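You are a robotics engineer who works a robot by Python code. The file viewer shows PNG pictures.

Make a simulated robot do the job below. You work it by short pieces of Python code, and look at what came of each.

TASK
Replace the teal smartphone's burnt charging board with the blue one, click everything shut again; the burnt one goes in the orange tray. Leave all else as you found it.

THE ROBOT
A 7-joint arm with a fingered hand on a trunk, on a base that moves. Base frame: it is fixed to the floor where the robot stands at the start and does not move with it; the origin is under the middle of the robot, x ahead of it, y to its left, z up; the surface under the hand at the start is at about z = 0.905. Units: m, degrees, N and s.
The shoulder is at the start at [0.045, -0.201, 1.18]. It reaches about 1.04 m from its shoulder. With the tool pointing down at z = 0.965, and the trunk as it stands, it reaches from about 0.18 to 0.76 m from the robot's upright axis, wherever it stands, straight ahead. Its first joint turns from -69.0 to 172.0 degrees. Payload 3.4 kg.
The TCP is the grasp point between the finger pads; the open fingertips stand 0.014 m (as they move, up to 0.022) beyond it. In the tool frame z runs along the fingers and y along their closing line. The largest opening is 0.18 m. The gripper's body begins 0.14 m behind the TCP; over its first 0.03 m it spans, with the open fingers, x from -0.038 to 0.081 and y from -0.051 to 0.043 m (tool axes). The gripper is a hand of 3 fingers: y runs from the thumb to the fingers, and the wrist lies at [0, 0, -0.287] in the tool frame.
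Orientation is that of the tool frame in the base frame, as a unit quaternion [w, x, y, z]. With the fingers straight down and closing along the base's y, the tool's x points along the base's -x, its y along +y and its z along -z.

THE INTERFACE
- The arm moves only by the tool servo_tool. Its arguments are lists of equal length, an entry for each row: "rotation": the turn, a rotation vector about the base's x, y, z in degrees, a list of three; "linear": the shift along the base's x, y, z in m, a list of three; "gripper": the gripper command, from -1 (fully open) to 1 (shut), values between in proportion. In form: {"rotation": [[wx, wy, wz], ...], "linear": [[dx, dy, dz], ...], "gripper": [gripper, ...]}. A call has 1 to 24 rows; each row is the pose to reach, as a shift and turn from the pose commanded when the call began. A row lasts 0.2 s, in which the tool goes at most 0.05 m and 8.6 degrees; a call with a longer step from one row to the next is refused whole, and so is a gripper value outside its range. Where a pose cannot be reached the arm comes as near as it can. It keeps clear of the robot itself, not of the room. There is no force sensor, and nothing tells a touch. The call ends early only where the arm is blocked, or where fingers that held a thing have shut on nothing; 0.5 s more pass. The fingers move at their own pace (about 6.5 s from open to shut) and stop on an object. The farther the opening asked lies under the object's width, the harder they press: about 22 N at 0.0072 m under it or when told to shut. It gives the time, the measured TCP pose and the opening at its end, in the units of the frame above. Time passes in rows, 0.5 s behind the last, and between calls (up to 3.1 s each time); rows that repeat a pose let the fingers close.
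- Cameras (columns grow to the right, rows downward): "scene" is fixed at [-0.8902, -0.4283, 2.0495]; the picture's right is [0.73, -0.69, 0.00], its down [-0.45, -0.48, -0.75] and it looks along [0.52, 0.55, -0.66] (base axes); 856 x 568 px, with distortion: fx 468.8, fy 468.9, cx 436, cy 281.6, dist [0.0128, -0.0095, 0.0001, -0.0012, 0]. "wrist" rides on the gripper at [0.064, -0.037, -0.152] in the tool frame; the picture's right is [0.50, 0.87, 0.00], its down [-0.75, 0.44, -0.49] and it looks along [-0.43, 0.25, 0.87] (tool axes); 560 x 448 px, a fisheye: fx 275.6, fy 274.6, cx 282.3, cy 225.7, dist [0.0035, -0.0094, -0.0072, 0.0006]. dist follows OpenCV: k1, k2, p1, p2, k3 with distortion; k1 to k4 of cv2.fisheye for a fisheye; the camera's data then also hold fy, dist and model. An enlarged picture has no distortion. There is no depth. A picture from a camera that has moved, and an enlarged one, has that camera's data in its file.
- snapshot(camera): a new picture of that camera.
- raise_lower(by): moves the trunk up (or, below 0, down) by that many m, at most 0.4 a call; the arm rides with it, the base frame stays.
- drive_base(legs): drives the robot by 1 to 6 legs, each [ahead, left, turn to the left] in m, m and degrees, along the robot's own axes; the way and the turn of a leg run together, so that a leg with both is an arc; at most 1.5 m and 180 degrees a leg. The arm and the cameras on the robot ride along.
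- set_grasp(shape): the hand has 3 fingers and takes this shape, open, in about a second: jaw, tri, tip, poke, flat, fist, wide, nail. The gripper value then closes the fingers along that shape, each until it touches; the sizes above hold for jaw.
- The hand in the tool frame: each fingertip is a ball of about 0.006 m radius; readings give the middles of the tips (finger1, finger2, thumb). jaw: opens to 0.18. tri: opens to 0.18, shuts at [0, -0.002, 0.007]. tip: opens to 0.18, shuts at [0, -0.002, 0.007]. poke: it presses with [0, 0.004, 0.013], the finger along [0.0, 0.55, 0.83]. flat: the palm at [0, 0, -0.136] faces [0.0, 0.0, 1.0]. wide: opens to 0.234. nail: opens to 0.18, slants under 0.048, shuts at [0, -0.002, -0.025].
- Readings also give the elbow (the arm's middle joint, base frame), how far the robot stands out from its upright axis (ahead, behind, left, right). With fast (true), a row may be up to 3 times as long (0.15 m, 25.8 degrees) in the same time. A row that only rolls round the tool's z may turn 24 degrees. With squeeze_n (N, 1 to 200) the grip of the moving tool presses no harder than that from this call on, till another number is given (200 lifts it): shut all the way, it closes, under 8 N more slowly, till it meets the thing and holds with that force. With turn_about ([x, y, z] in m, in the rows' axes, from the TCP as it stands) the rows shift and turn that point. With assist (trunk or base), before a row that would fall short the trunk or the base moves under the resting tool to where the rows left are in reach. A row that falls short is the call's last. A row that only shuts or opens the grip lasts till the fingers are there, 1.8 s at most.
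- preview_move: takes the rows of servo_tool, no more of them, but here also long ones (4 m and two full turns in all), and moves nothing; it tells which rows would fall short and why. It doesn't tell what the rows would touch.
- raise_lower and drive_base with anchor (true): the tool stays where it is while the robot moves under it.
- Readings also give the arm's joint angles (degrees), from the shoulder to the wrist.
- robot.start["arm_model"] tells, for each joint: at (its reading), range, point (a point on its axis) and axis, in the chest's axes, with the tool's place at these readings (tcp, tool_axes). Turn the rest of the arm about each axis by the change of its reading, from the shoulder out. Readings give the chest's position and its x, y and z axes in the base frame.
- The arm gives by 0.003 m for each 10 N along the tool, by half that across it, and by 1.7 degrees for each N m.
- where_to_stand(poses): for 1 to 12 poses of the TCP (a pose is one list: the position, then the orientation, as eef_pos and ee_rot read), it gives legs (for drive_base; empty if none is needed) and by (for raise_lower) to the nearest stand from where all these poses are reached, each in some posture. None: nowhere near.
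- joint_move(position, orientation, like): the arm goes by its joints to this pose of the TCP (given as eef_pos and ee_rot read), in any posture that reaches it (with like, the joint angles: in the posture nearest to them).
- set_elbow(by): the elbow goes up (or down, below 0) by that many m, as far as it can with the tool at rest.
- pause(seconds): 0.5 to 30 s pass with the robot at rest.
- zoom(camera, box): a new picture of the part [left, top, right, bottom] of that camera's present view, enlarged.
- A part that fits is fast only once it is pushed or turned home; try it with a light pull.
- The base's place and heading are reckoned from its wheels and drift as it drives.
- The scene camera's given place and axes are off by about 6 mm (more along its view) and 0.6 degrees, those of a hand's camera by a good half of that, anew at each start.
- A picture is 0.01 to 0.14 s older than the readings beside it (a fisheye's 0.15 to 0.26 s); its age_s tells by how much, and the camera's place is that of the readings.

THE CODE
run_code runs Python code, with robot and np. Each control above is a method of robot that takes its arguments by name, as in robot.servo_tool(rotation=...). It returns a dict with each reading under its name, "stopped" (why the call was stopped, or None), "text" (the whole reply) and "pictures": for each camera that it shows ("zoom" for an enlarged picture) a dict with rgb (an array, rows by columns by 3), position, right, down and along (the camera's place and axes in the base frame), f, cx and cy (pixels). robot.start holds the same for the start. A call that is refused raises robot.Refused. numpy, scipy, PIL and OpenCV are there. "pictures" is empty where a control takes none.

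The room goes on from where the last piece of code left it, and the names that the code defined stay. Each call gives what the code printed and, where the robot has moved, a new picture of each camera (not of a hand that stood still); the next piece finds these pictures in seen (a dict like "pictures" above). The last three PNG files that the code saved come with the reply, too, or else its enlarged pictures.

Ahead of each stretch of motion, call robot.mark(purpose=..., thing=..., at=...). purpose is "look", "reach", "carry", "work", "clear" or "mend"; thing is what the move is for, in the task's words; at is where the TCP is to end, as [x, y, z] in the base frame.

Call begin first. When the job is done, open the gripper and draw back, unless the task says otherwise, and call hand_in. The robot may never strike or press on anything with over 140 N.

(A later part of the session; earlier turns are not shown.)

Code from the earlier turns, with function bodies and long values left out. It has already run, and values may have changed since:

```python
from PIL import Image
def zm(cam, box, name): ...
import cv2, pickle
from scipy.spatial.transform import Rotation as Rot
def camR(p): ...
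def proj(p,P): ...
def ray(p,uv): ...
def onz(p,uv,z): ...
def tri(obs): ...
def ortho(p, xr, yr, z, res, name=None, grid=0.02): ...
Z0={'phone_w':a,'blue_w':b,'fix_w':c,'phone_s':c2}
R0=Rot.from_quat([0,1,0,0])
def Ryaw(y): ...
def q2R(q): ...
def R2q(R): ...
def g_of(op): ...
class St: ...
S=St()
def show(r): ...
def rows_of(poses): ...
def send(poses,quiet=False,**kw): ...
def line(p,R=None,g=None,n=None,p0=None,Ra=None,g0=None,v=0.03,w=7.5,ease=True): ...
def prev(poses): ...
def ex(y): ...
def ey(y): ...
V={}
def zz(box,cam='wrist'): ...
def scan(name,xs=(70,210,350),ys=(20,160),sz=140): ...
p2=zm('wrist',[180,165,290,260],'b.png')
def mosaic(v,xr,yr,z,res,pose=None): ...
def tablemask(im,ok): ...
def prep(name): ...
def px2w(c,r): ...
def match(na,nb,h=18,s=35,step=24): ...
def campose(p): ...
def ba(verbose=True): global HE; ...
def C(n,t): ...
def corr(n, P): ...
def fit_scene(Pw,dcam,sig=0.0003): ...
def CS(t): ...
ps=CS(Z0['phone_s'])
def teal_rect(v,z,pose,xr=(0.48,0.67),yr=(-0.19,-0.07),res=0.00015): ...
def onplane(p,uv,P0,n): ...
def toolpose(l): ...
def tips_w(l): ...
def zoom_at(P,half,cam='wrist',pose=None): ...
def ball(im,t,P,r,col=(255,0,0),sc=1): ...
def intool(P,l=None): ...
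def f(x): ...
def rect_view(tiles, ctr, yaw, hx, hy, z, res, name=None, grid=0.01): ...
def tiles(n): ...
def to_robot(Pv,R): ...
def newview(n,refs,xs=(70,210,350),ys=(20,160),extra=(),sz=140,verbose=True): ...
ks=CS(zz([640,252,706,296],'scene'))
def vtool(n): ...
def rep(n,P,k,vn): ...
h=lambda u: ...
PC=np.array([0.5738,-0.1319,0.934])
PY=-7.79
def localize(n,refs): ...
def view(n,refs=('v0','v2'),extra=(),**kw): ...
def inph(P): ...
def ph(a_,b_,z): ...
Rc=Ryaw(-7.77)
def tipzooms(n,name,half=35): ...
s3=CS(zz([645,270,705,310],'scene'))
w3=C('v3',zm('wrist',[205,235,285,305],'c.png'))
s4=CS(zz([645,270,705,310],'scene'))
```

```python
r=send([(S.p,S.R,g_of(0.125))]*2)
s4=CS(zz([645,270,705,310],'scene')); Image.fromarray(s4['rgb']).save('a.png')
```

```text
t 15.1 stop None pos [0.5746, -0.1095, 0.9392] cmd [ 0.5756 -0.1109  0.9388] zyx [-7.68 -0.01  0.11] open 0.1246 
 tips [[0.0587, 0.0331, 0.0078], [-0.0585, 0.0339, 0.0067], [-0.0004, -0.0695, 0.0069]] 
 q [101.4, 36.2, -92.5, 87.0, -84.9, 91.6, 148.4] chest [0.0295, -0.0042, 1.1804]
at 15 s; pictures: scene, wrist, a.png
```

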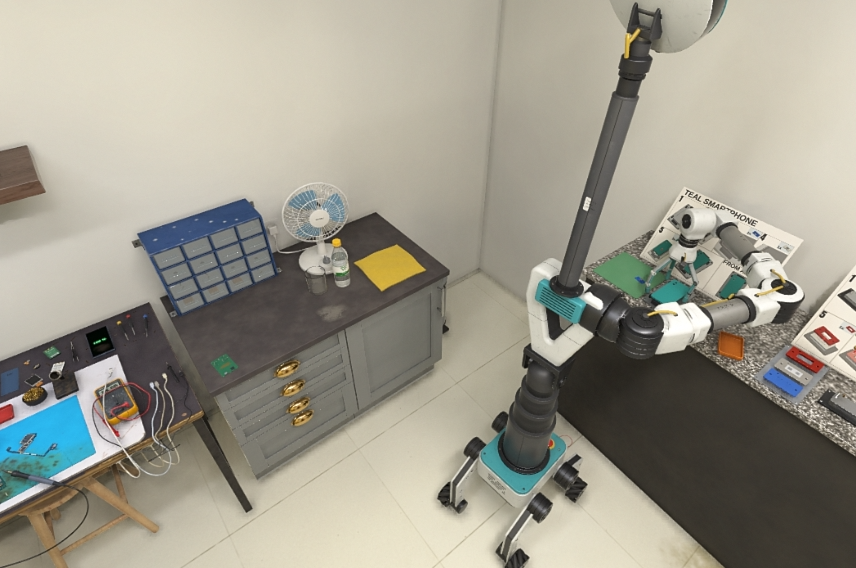

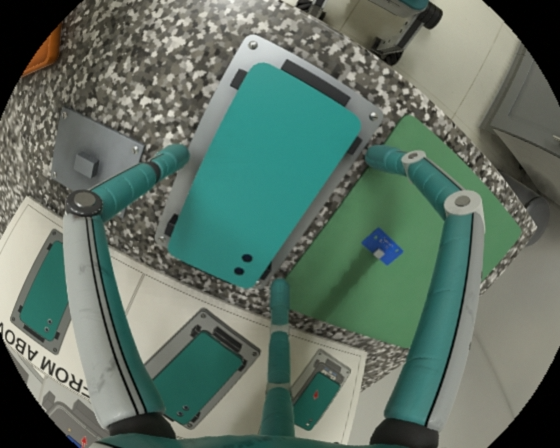

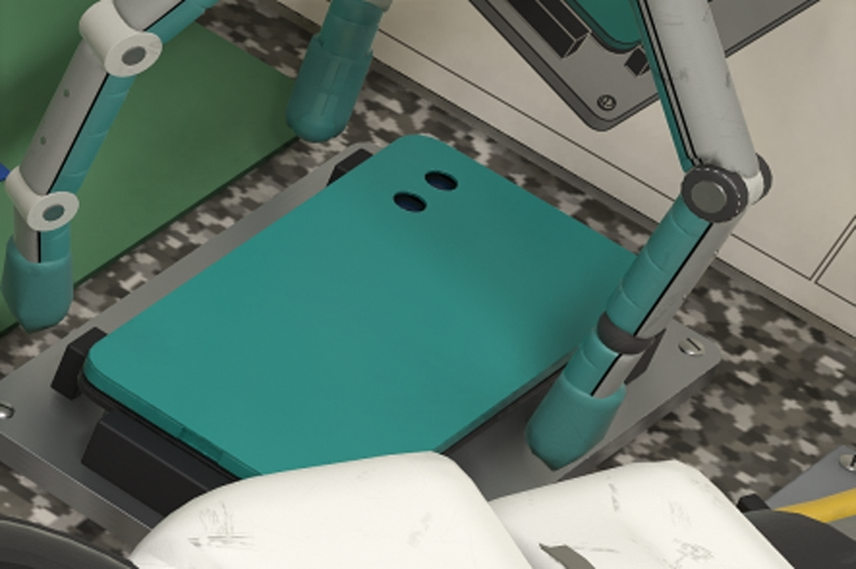

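```python
v=view('v4')
w4=C('v4',zz([205,235,285,305]))
def dark_blobs(t,thr=None,amin=150,amax=20000):
    hsv=cv2.cvtColor(t['rgb'],cv2.COLOR_RGB2HSV); g=t['rgb'][...,1]; m=(g<(thr or 85)).astype(np.uint8)
    cs,_=cv2.findContours(m,cv2.RETR_EXTERNAL,cv2.CHAIN_APPROX_NONE); out=[]
    for c_ in cs:
        A=cv2.contourArea(c_)
        if amin<A<amax:
            e=cv2.fitEllipse(c_)
            if abs(A/(np.pi*e[1][0]*e[1][1]/4)-1)<0.04: out.append((np.round(e[0],1),round(A)))
    return out
print(dark_blobs(w4,amin=1500),dark_blobs(s4,amin=300))
for uw,us in zip(sorted([b_[0] for b_ in dark_blobs(w4,amin=1500)],key=lambda u:u[1]),[(410,202.5),(441.5,181)]):
    X,e=tri([(w4,uw),(s4,us)]); print(inph(X),e)
def front(t,name=None):
    # view on the plane of the phone's near face
    B=np.arange(0.045,-0.045,-0.0001); Zz=np.arange(0.942,0.920,-0.0001); z_,b_=np.meshgrid(Zz,B,indexing='ij')
    P=PC-ex(PY)*0.07325+b_[...,None]*ey(PY); P[...,2]=z_; uv=proj(CS(t),P).astype(np.float32)
    o=cv2.remap(np.ascontiguousarray(t['rgb']),uv[...,0],uv[...,1],cv2.INTER_CUBIC)
    for z in np.arange(0.922,0.942,0.002):
        r=int(round((0.942-z)/0.0001)); cv2.putText(o,'%.3f'%z,(2,r+4),0,0.4,(255,255,0),1)
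        for c_ in (250,550): cv2.line(o,(c_,r),(c_+6,r),(255,0,0),1)
    return o
Image.fromarray(np.vstack([front(ps),front(s3),front(s4)])).save('a.png')
pv,Rv=vtool('v4'); print(inph(pv))
```

```text
v4 n 295 med mm 0.014 tool [ 0.5773 -0.112   0.9389] zyx [-7.7  -0.    0.06] vis-cmd [ 1.68 -1.18  0.08] [ 0.06 -0.    0.07] vis-read [ 2.66 -2.55 -0.27]
[(array([250.4, 278.5]), 2968), (array([306.9, 189. ]), 3266)] [(array([409.5, 201.5]), 460), (array([441. , 180.3]), 448)]
[0.046  0.0199 0.9339] [6e-05, 6e-05]
[0.0599 0.0199 0.934 ] [7e-05, 7e-05]
[0.0007 0.0201 0.9389]
at 15 s; pictures: a.png
```

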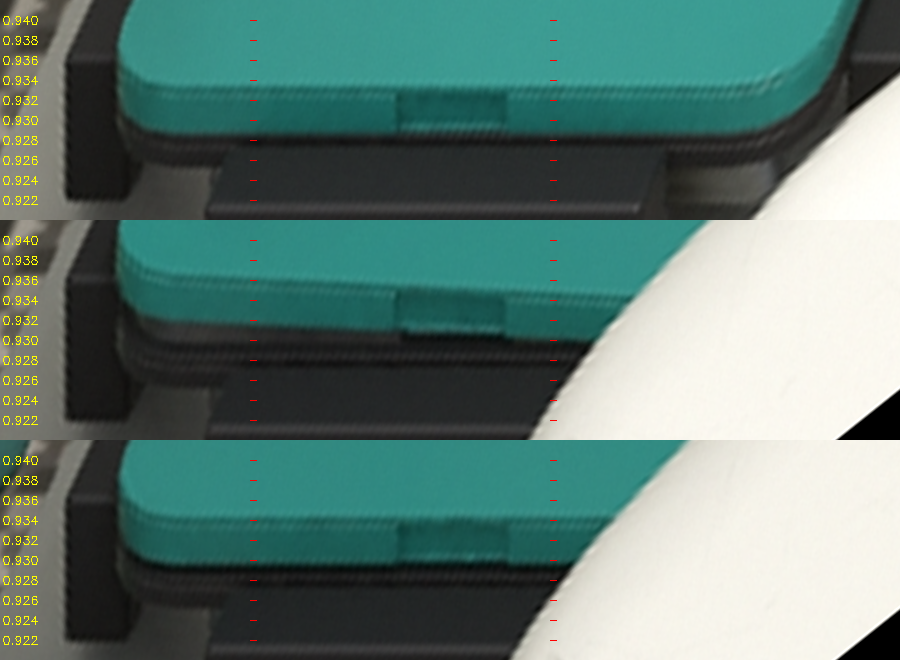

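```python
tgt=S.p+ph(0,0.0185,0.9393)-pv
robot.mark(purpose='mend',thing="teal smartphone's back cover",at=tgt.tolist())
r=robot.set_grasp(shape='jaw'); show(r)
r=send(line(tgt,g=g_of(0.116),n=2)+[(tgt,S.R,g_of(0.116))],squeeze_n=8)
r=send([(tgt,S.R,1.0)],squeeze_n=6)
v=view('v5'); TZ5=tipzooms('v5','a.png')
```

```text
t 16.0 stop None pos [0.5746, -0.1095, 0.9392] cmd [ 0.5756 -0.1109  0.9388] zyx [-7.68 -0.01  0.11] open 0.1794 
 tips [[0.0833, 0.0484, 0.007], [-0.0828, 0.0479, 0.0057], [0.0002, -0.0972, 0.0067]] 
 q [101.4, 36.2, -92.5, 87.0, -84.9, 91.6, 148.4] chest [0.0295, -0.0042, 1.1804]
t 17.8 stop None pos [0.5749, -0.1123, 0.9393] cmd [ 0.5746 -0.1124  0.9392] zyx [-7.68 -0.01  0.11] open 0.1158 
 tips [[0.056, 0.0325, 0.0083], [-0.0561, 0.0317, 0.0075], [-0.0004, -0.0645, 0.0071]] 
 q [101.5, 36.5, -92.5, 87.2, -84.9, 91.7, 148.3] chest [0.0295, -0.0042, 1.1804]
t 20.3 stop None pos [0.5746, -0.1119, 0.9392] cmd [ 0.5746 -0.1124  0.9392] zyx [-7.68 -0.01  0.11] open 0.0861 
 tips [[0.034, 0.0226, 0.0073], [-0.0334, 0.0218, 0.0075], [0.0008, -0.0586, 0.0069]] 
 q [101.5, 36.5, -92.5, 87.3, -84.9, 91.7, 148.3] chest [0.0295, -0.0041, 1.1804]
v5 n 299 med mm 0.015 tool [ 0.5762 -0.1138  0.9392] zyx [-7.68  0.    0.06] vis-cmd [ 1.56 -1.45  0.  ] [ 0.06 -0.    0.09] vis-read [ 1.59 -1.94  0.02]
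tip 0 [-0.0341  0.0408  0.9319] [ 0.5455 -0.0869  0.9319]
tip 1 [0.0333 0.0401 0.9317] [ 0.6122 -0.0967  0.9317]
tip 2 [-0.0008 -0.0404  0.9323] [ 0.5676 -0.1718  0.9323]
at 20 s; pictures: scene, wrist, a.png
```

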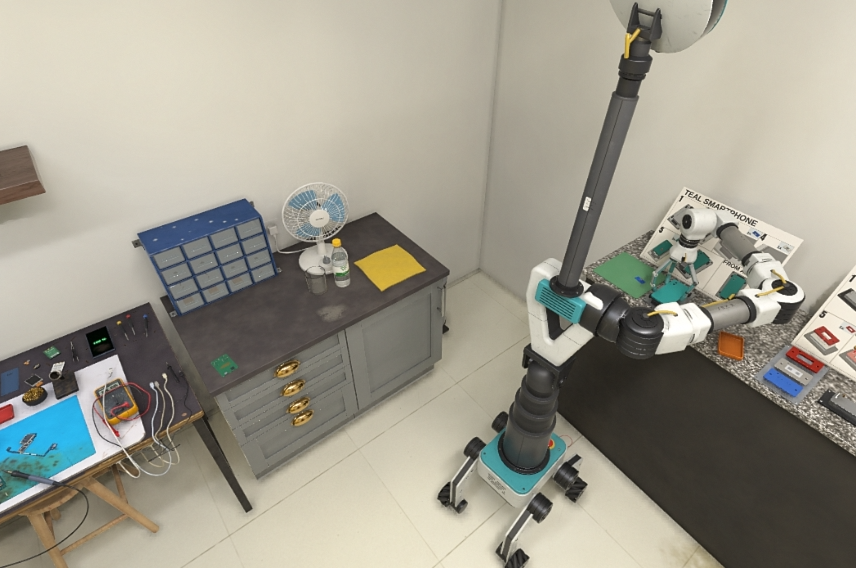

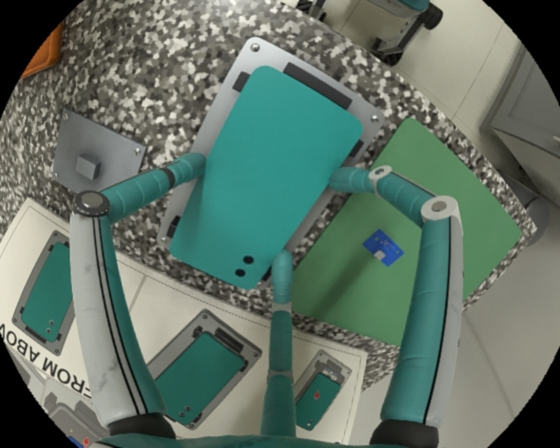

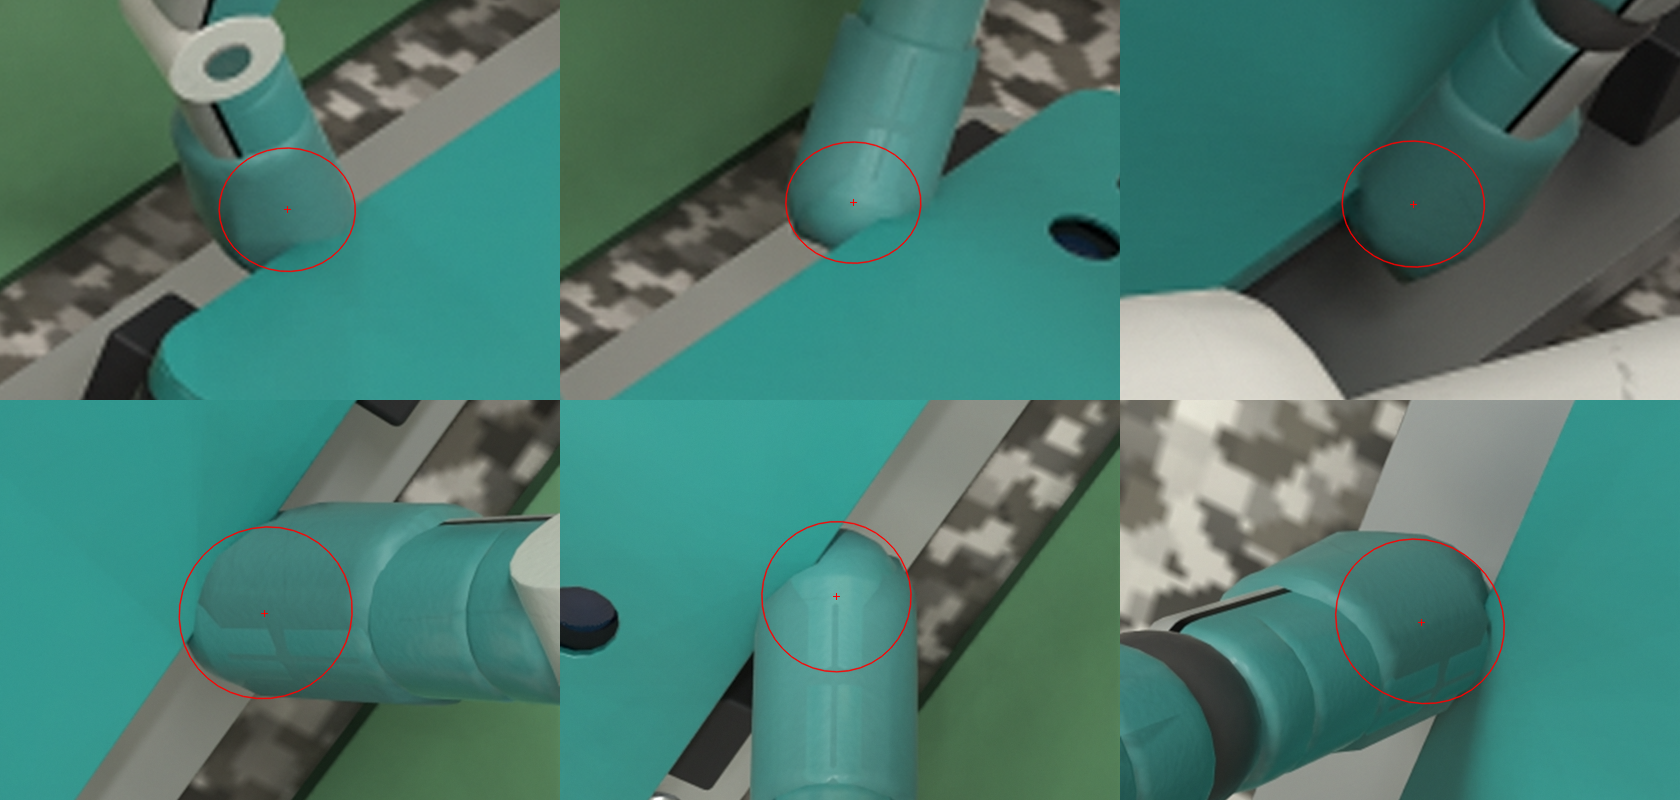

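```python
cover_grip_cmd=S.p.copy()
robot.mark(purpose='carry',thing="teal smartphone's back cover",at=[0.605,0.105,0.922])
r=send(line(S.p+[0,0,0.03],n=7))
v=view('v6')
s6=CS(zz([635,260,715,313],'scene')); Image.fromarray(s6['rgb']).save('b.png')
_=rect_view(tiles('v6'),PC,PY,0.09,0.06,0.964,0.0002,'a.png')
_=rect_view(tiles('v0')+tiles('v1')[:0],np.array([0.6,0.0,0]),0,0.14,0.17,0.907,0.0004,'c.png',0.02)
```

```text
t 22.1 stop None pos [0.5729, -0.1139, 0.9704] cmd [ 0.5746 -0.1124  0.9692] zyx [-7.68 -0.01  0.11] open 0.0871 
 tips [[0.0349, 0.0201, 0.0076], [-0.0359, 0.0207, 0.0066], [0.0009, -0.0598, 0.0069]] 
 q [103.6, 36.4, -91.3, 86.7, -83.4, 94.3, 148.2] chest [0.0295, -0.0041, 1.1804]
v6 n 289 med mm 0.016 tool [ 0.5755 -0.1146  0.9669] zyx [-7.72  0.02  0.08] vis-cmd [ 0.91 -2.19 -2.27] [0.08 0.02 0.05] vis-read [ 2.64 -0.69 -3.46]
at 22 s; pictures: scene, wrist, b.png, a.png, c.png
```

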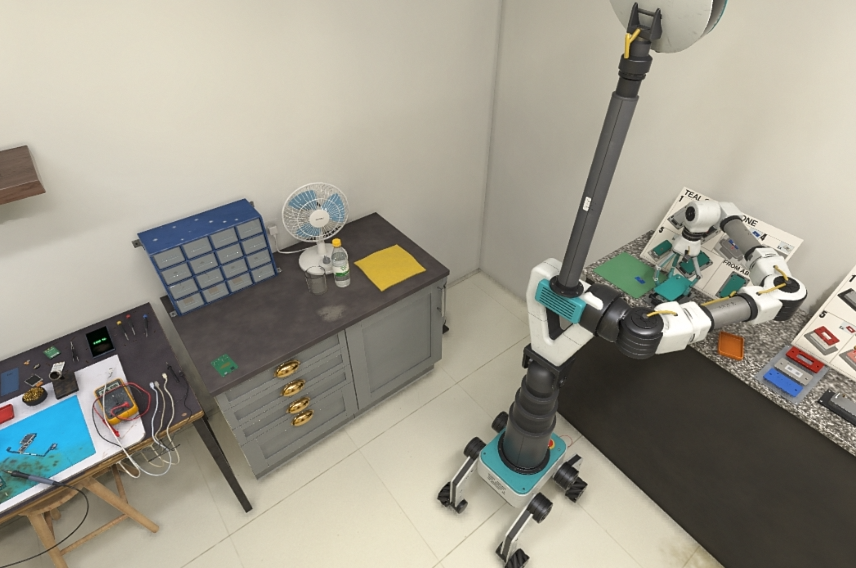

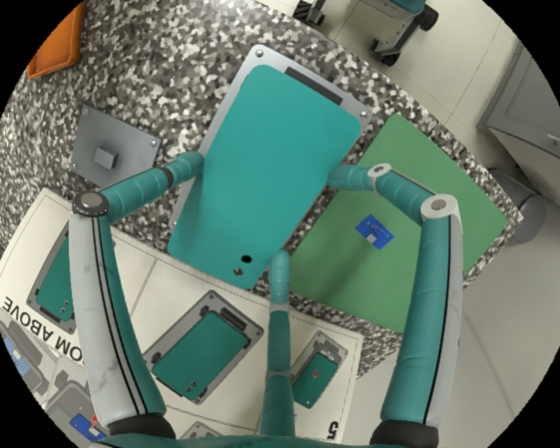

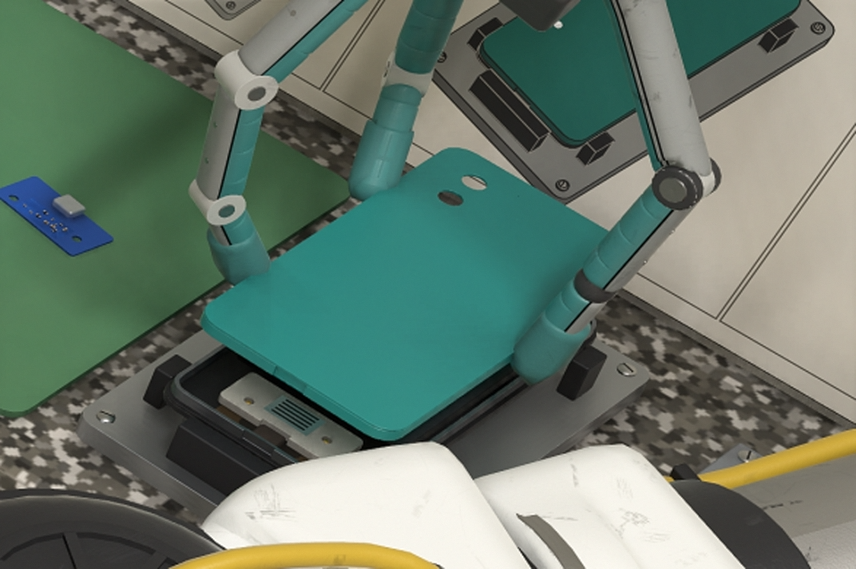

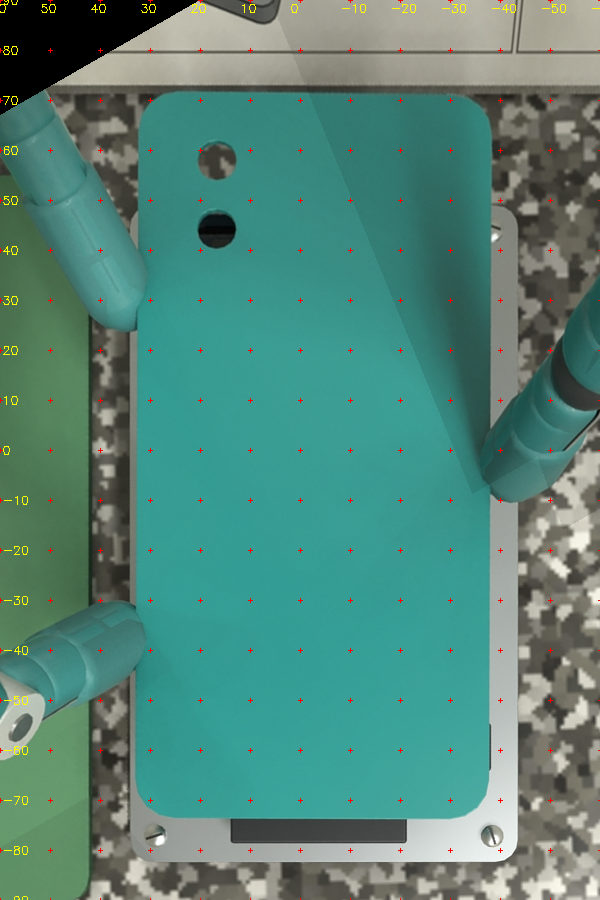

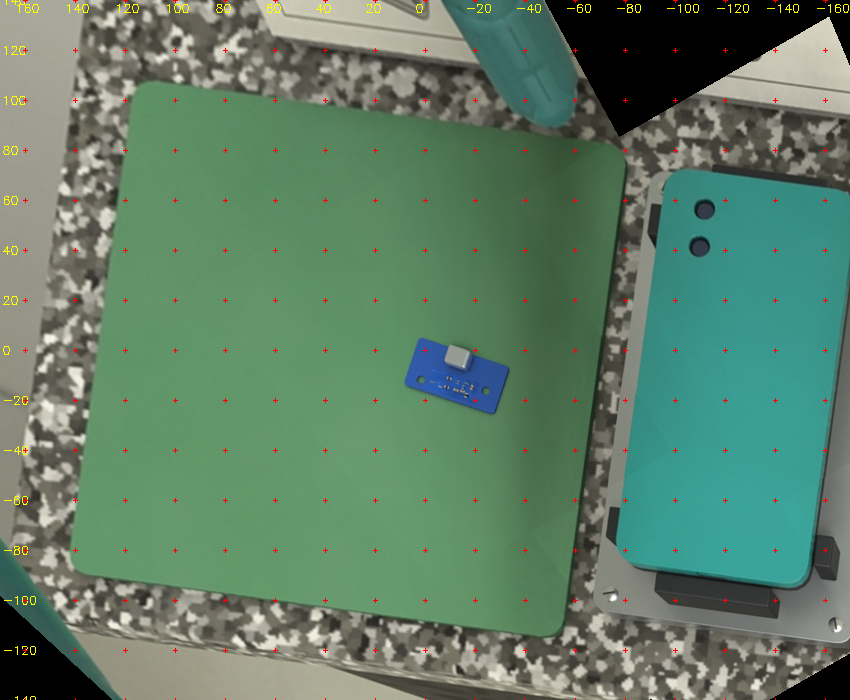

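```python
BB=np.array([0.590,-0.012,0]); BY=-17.5
ims=[]
for tl in ([C('v0',Z0['blue_w'])],[C('v2',V['v2']['tiles'][-1])],[s6]):
    ims.append(rect_view(tl,BB,BY,0.016,0.024,0.908,0.00009,None,0.005)[1])
Image.fromarray(np.hstack(ims)).save('a.png')
ims=[]
for tl in (tiles('v0'),tiles('v2'),[CS(Z0['wide_s'])]):
    ims.append(rect_view(tl,[0.495,-0.05],PY,0.016,0.024,0.907,0.00009,None,0.005)[1])
Image.fromarray(np.hstack(ims)).save('b.png')
def zsweep(tA,tB,ctr,yaw,hx,hy,zs,res=0.0001):
    out=[]
    for z in zs:
        A=cv2.cvtColor(rect_view(tA,ctr,yaw,hx,hy,z,res,None,0)[0],cv2.COLOR_RGB2GRAY).astype(np.float32); B=cv2.cvtColor(rect_view(tB,ctr,yaw,hx,hy,z,res,None,0)[0],cv2.COLOR_RGB2GRAY).astype(np.float32)
        A=cv2.GaussianBlur(A,(0,0),2)-cv2.GaussianBlur(A,(0,0),10); B=cv2.GaussianBlur(B,(0,0),2)-cv2.GaussianBlur(B,(0,0),10)
        out.append(np.corrcoef(A.ravel(),B.ravel())[0,1])
    i=int(np.argmax(out)); return round(float(zs[i]),4),round(float(out[i]),3)
zs=np.arange(0.904,0.914,0.0001)
for tB in ([C('v2',V['v2']['tiles'][-1])],[s6],[CS(Z0['wide_s'])]):
    print(zsweep([C('v0',Z0['blue_w'])],tB,BB-0.005*ex(BY),BY,0.004,0.017,zs))
```

```text
(0.9096, 0.927)
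(0.9098, 0.646)
(0.9098, 0.707)
at 22 s; pictures: a.png, b.png
```

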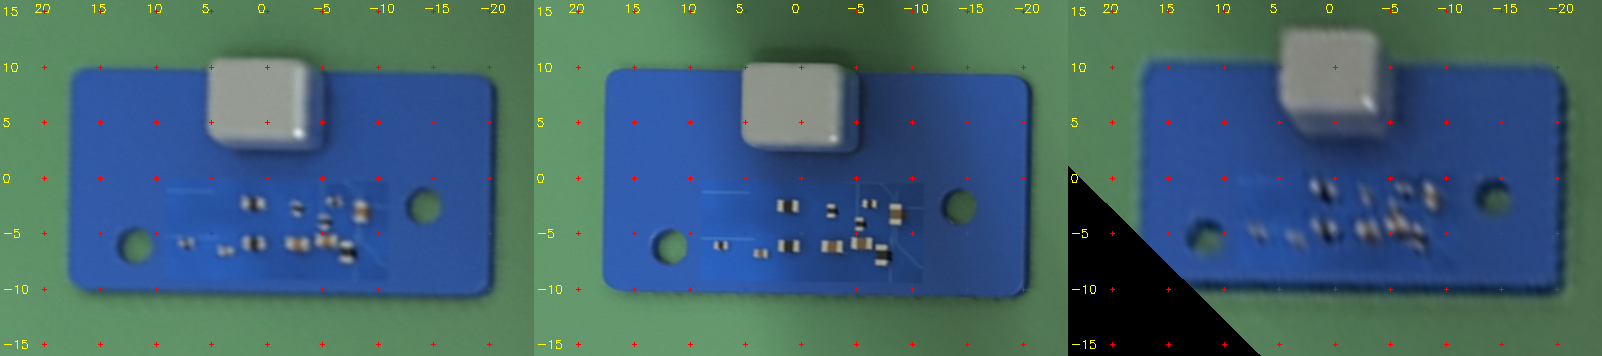

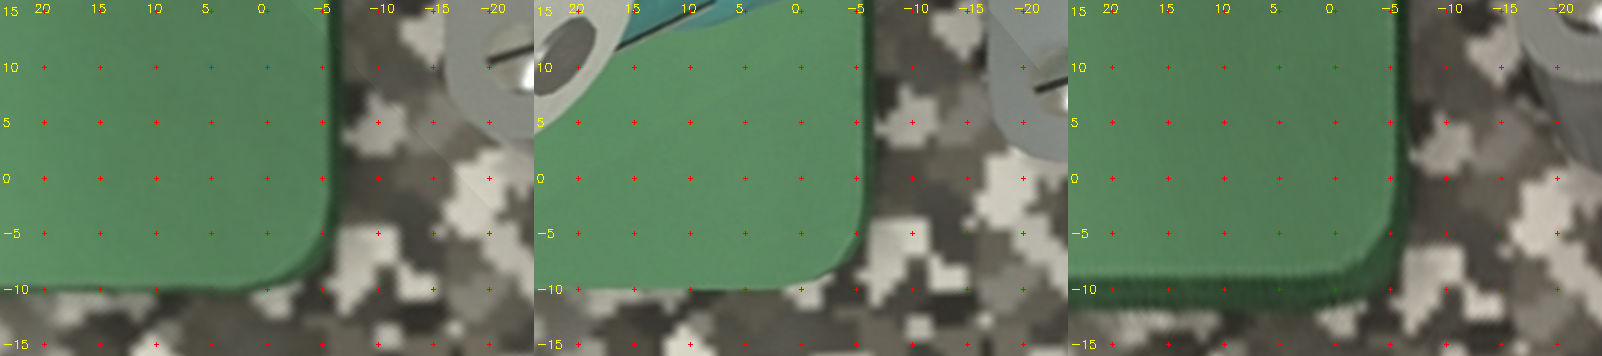

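```python
from math import comb
def curve(ctrl,R=None,g=None,n=None,v=0.035,w=7.8,rspan=(0,1),hold=2):
    P=np.array([S.p]+[np.array(c_,float) for c_ in ctrl]); k=len(P)-1
    R=S.R if R is None else R; g=S.g if g is None else g
    rv=(R*S.R.inv()).as_rotvec()
    def at(n):
        out=[]
        for i in range(1,n+1):
            t=i/n; s=3*t*t-2*t**3; p=sum(comb(k,j)*s**j*(1-s)**(k-j)*P[j] for j in range(k+1))
            u=np.clip((t-rspan[0])/(rspan[1]-rspan[0]),0,1); u=3*u*u-2*u**3
            out.append((p,Rot.from_rotvec(rv*u)*S.R,g))
        return out
    n=n or 3
    while True:
        o=at(n); q=[(S.p,S.R,0)]+o
        if max(np.linalg.norm(a_[0]-b_[0]) for a_,b_ in zip(q,q[1:]))<=v and max(np.degrees((a_[1]*b_[1].inv()).magnitude()) for a_,b_ in zip(q,q[1:]))<=w: break
        n+=1
    return o+[o[-1]]*hold
Rm_=Rot.from_rotvec(ex(PY)*np.radians(-2))*Rc
tv=np.array([0.595,0.0972,0.9210])+0.020*ey(PY); tg=tv-[0.0015,-0.0015,0]
path=curve([S.p+[0,0.05,0.012],tg+[0,0,0.07],tg+[0,0,0.03],tg],Rm_); print(len(path))
print(robot.preview_move(**rows_of(path))['text'])
robot.mark(purpose='carry',thing="teal smartphone's back cover",at=tg.tolist())
r=send(path)
v=view('v7',xs=(70,210,350),ys=(20,160),extra=[[0,60,140,200]]); TZ7=tipzooms('v7','a.png')
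```

```text
18
every row is in reach
fingertips at the last pose, as now bent (base frame): [[0.563, 0.143, 0.914], [0.633, 0.134, 0.914], [0.587, 0.059, 0.916]]
t 26.0 stop None pos [0.5955, 0.1195, 0.9218] cmd [0.5962 0.1185 0.921 ] zyx [-7.67  0.47 -1.92] open 0.0871 
 tips [[0.0339, 0.0205, 0.0072], [-0.0359, 0.0207, 0.0066], [0.0009, -0.0598, 0.0069]] 
 q [100.3, 2.5, -94.3, 59.8, -84.1, 91.0, 154.8] chest [0.0294, -0.0012, 1.181]
v7 n 40 med mm 0.033 tool [0.5983 0.1164 0.9218] zyx [-7.74  0.12 -1.61] vis-cmd [ 2.06 -2.13  0.77] [ 0.37 -0.15  0.03] vis-read [ 2.77 -3.12 -0.03]
tip 0 [-0.0433  0.2696  0.9139] [0.5674 0.141  0.9139]
tip 1 [0.0265 0.2698 0.9147] [0.6366 0.1319 0.9147]
tip 2 [-0.0102  0.1893  0.9166] [0.5893 0.0571 0.9166]
at 26 s; pictures: scene, wrist, a.png
```

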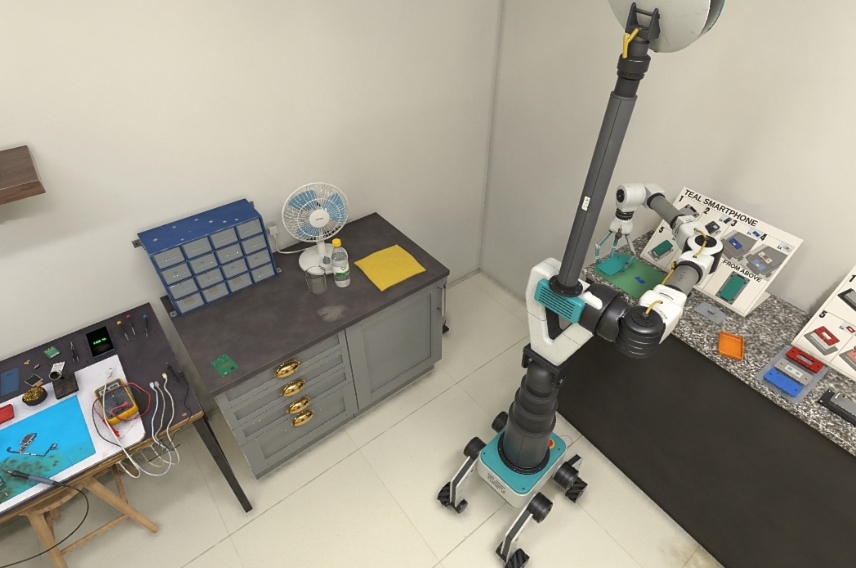

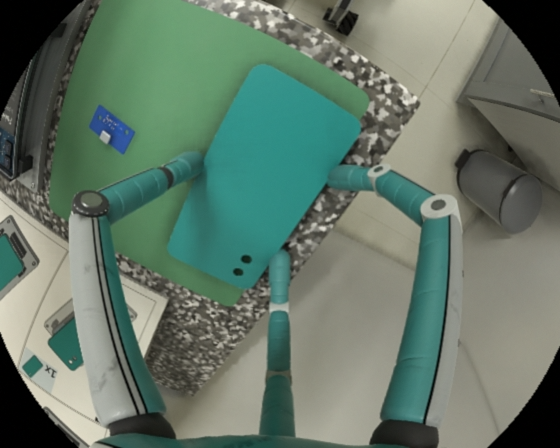

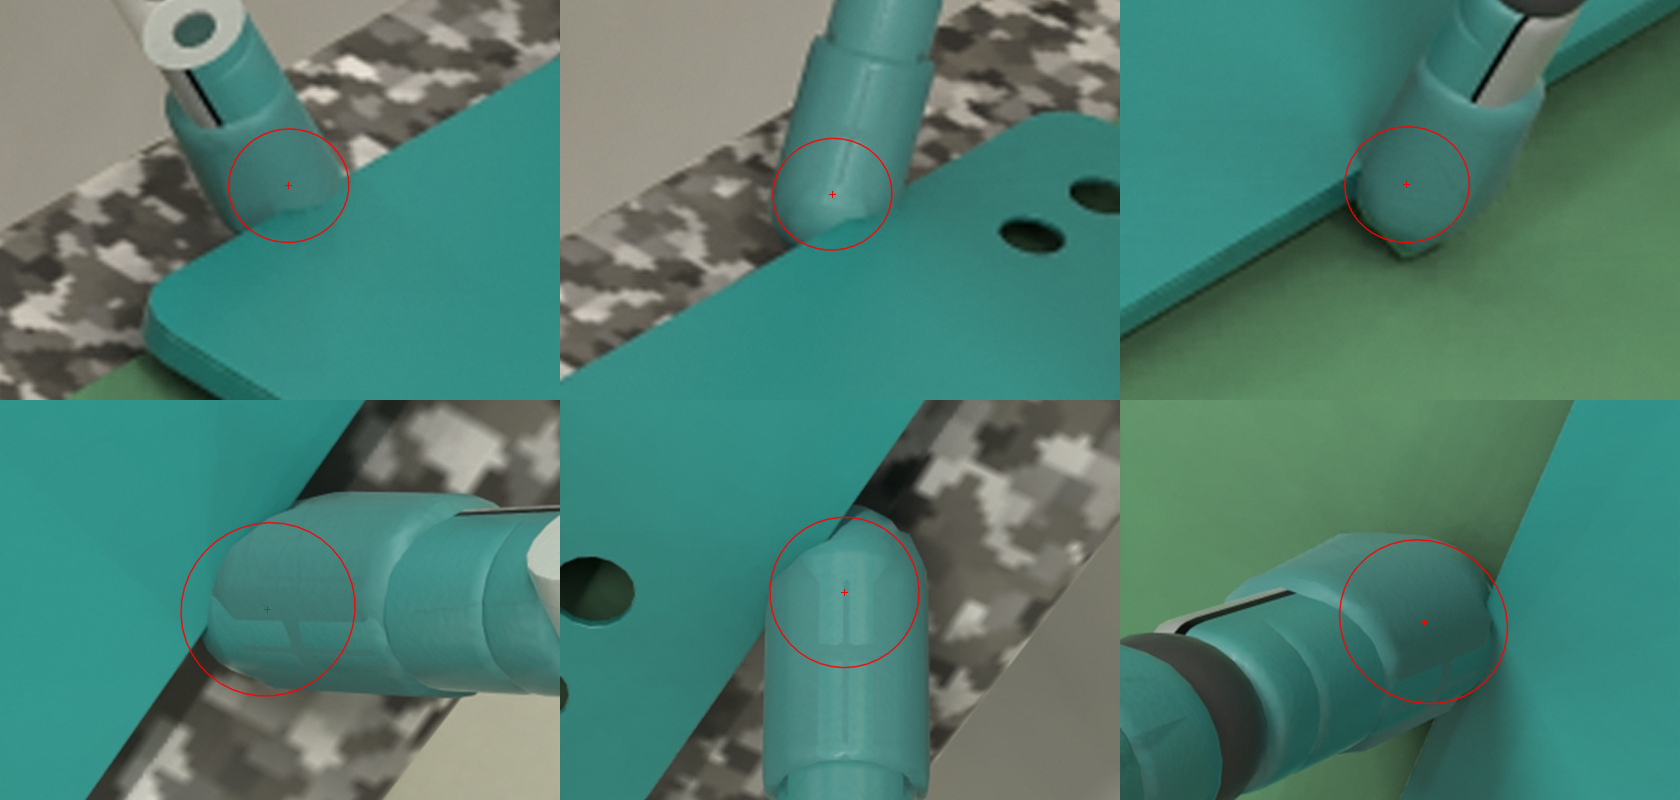

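```python
s7=CS(zz([640,268,782,362],'scene')); s7b=CS(zz([688,298,732,327],'scene'))
PD=np.array([0.603,-0.267,0])
for z,nm in ((0.921,'a.png'),):
    ims=[rect_view(tl,PD,PY,0.025,0.025,z,0.0001,None,0.005)[1] for tl in ([C('v0',Z0['fix_w'])],tiles('v4'),[s7])]
    Image.fromarray(np.hstack(ims)).save(nm)
ims=[rect_view(tl,PD,PY,0.11,0.09,0.907,0.00035,None,0.02)[1] for tl in (tiles('v0'),tiles('v4'),[s7])]
Image.fromarray(np.hstack(ims)).save('b.png')
t=TZ7[2][0]; Image.fromarray(np.hstack([s7b['rgb'],cv2.resize(t['rgb'][190:380,330:520],(569,569),interpolation=cv2.INTER_CUBIC)])).save('c.png')
```

```text
at 26 s; pictures: a.png, b.png, c.png
```

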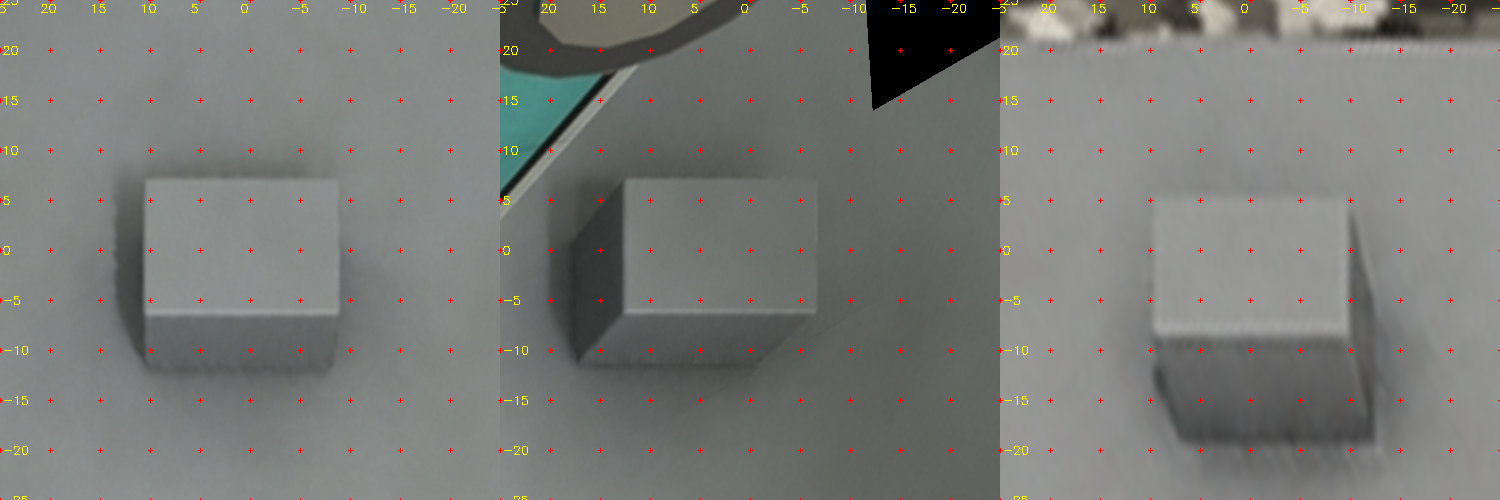

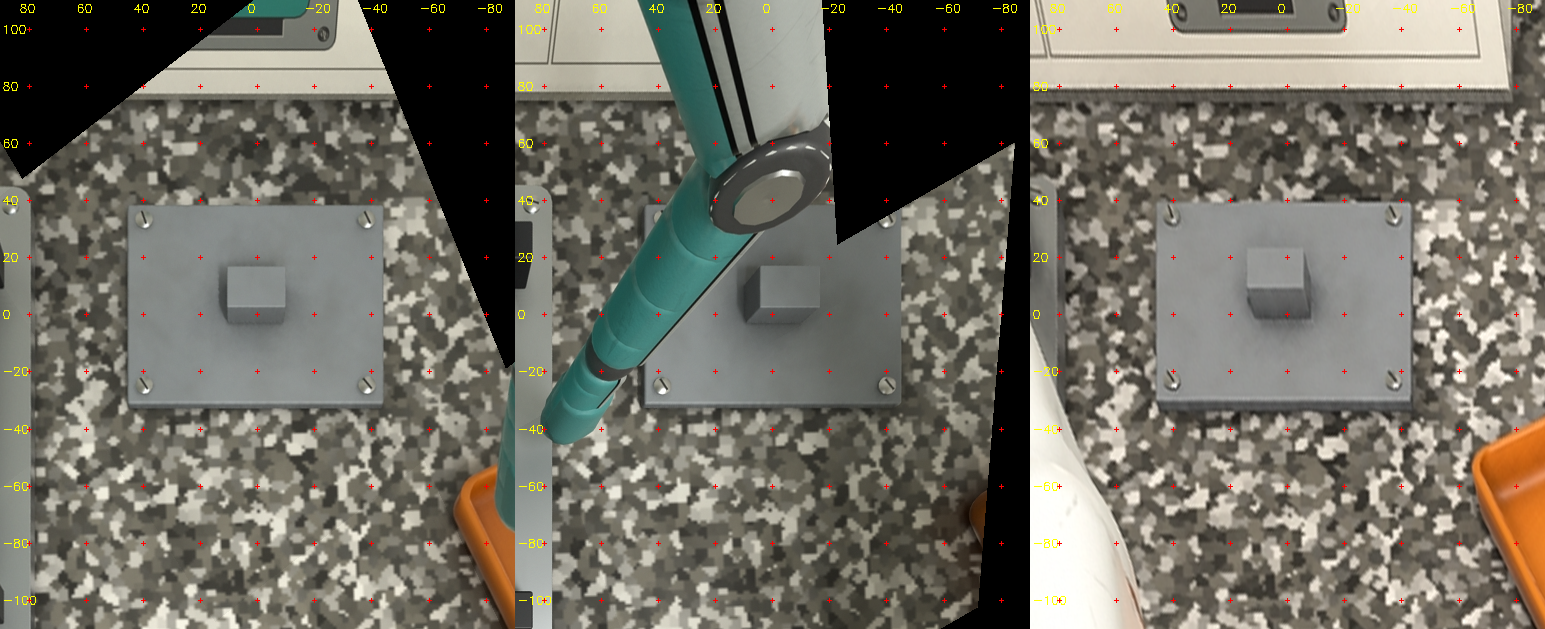

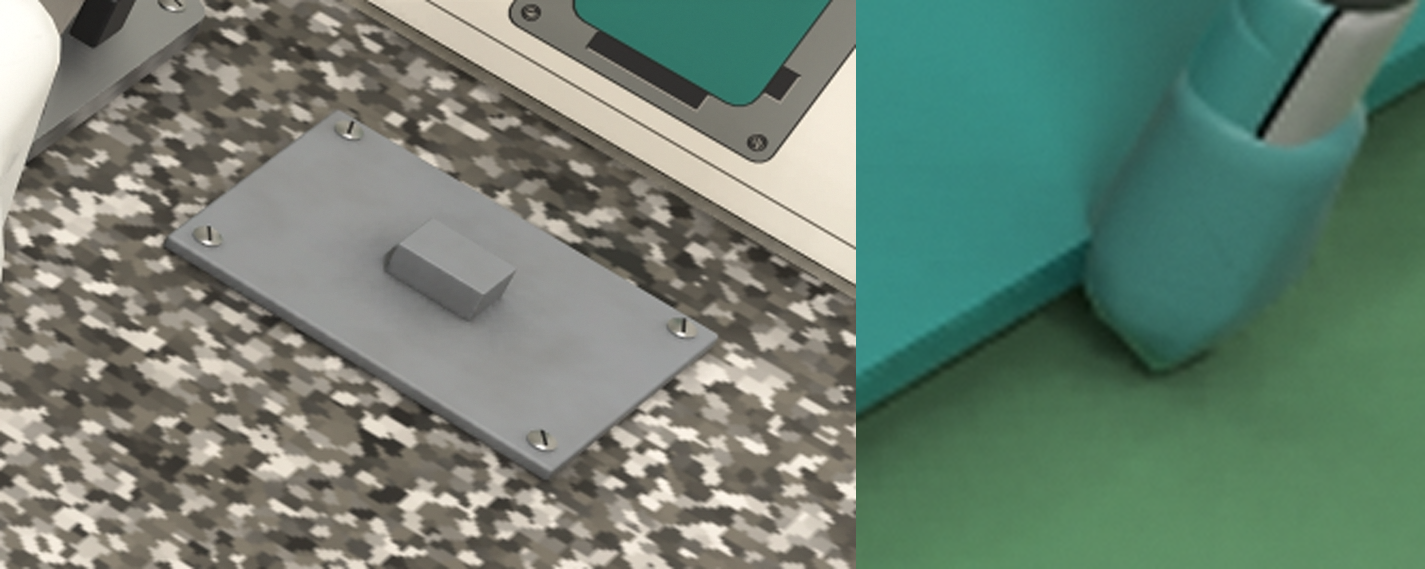

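```python
PDc=PD+0.0026*ex(PY)+0.0007*ey(PY)
Rp=Ryaw(PY+90)
tv=PDc+(0.0015-0.0199)*ex(PY); tv[2]=0.928; tg=tv-[0.0015,-0.0012,0]
path=curve([S.p+[0,0,0.06],S.p+[-0.02,0,0.10],tg+[-0.02,0,0.10],tg+[0,0,0.05],tg],Rp,rspan=(0.12,0.88),v=0.04); print(len(path))
for p_,R_,g_ in path[::2]: print(p_,(R_*R0.inv()).as_euler('zyx',degrees=True).round(0))
print(robot.preview_move(**rows_of(path[::2]))['text'])
```

```text
29
[0.5962 0.1185 0.9222] [-8.  0. -2.]
[0.596  0.1184 0.931 ] [-8.  0. -2.]
[0.5948 0.1161 0.9463] [-6.  0. -2.]
[0.592  0.1049 0.9648] [ 0.  0. -2.]
[0.5877 0.0752 0.9829] [10. -0. -2.]
[0.5829 0.0212 0.9969] [21. -0. -1.]
[ 0.5792 -0.0524  1.0038] [34. -0. -1.]
[ 0.5777 -0.1305  1.002 ] [47. -0. -1.]
[ 0.5786 -0.1957  0.992 ] [59. -0. -1.]
[ 0.5811 -0.2374  0.9762] [70. -0. -0.]
[ 0.5837 -0.2567  0.9585] [78. -0. -0.]
[ 0.5853 -0.2622  0.9427] [82. -0. -0.]
[ 0.5859 -0.263   0.9319] [82.  0. -0.]
[ 0.5859 -0.263   0.928 ] [82.  0. -0.]
[ 0.5859 -0.263   0.928 ] [82.  0. -0.]
every row is in reach
fingertips at the last pose, as now bent (base frame): [[0.561, -0.293, 0.921], [0.57, -0.225, 0.921], [0.644, -0.271, 0.921]]
at 26 s; pictures: scene, wrist
```

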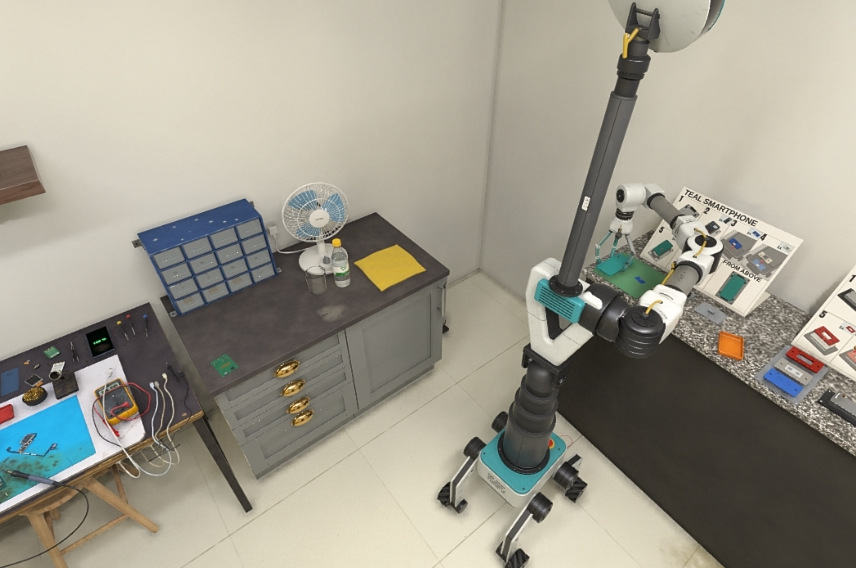

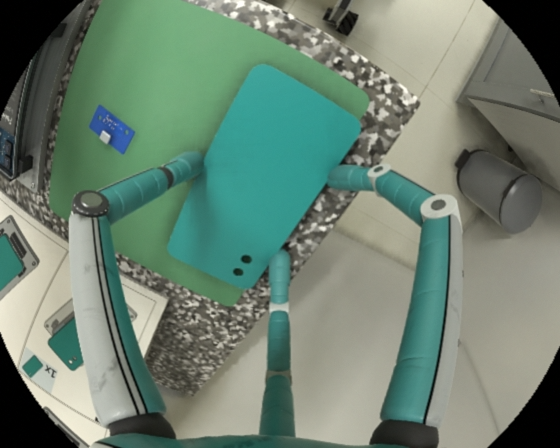

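```python
path=curve([S.p+[0,0,0.06],S.p+[-0.02,-0.05,0.10],tg+[-0.02,0,0.10],tg+[0,0,0.05],tg],Rp,rspan=(0.06,0.92),v=0.048,w=8.3); print(len(path))
robot.mark(purpose='carry',thing="teal smartphone's back cover",at=tg.tolist())
r=send(path[-24:])
v=view('v8',refs=('v0','v2','v4')); TZ8=tipzooms('v8','a.png')
_=rect_view(tiles('v8'),PDc,PY,0.06,0.09,0.9225,0.0002,'b.png')
```

```text
24
t 30.8 stop None pos [0.5858, -0.2612, 0.9268] cmd [ 0.5859 -0.263   0.928 ] zyx [81.97  0.16  0.01] open 0.0871 
 tips [[0.0339, 0.0205, 0.0072], [-0.0359, 0.0207, 0.0066], [0.0009, -0.0598, 0.0069]] 
 q [99.0, 51.7, -90.3, 85.7, -87.9, 93.3, 42.1] chest [0.0299, -0.0061, 1.1804]
v8 n 247 med mm 0.021 tool [ 0.5869 -0.2626  0.9283] zyx [81.92  0.15  0.07] vis-cmd [0.98 0.36 0.29] [ 0.07  0.15 -0.29] vis-read [ 1.12 -1.41  1.49]
tip 0 [ 0.01   -0.1615  0.9211] [ 0.5618 -0.2933  0.9211]
tip 1 [ 0.0102 -0.0917  0.9218] [ 0.5714 -0.2241  0.9218]
tip 2 [ 0.0905 -0.1289  0.9212] [ 0.646  -0.2719  0.9212]
at 31 s; pictures: scene, wrist, a.png, b.png
```

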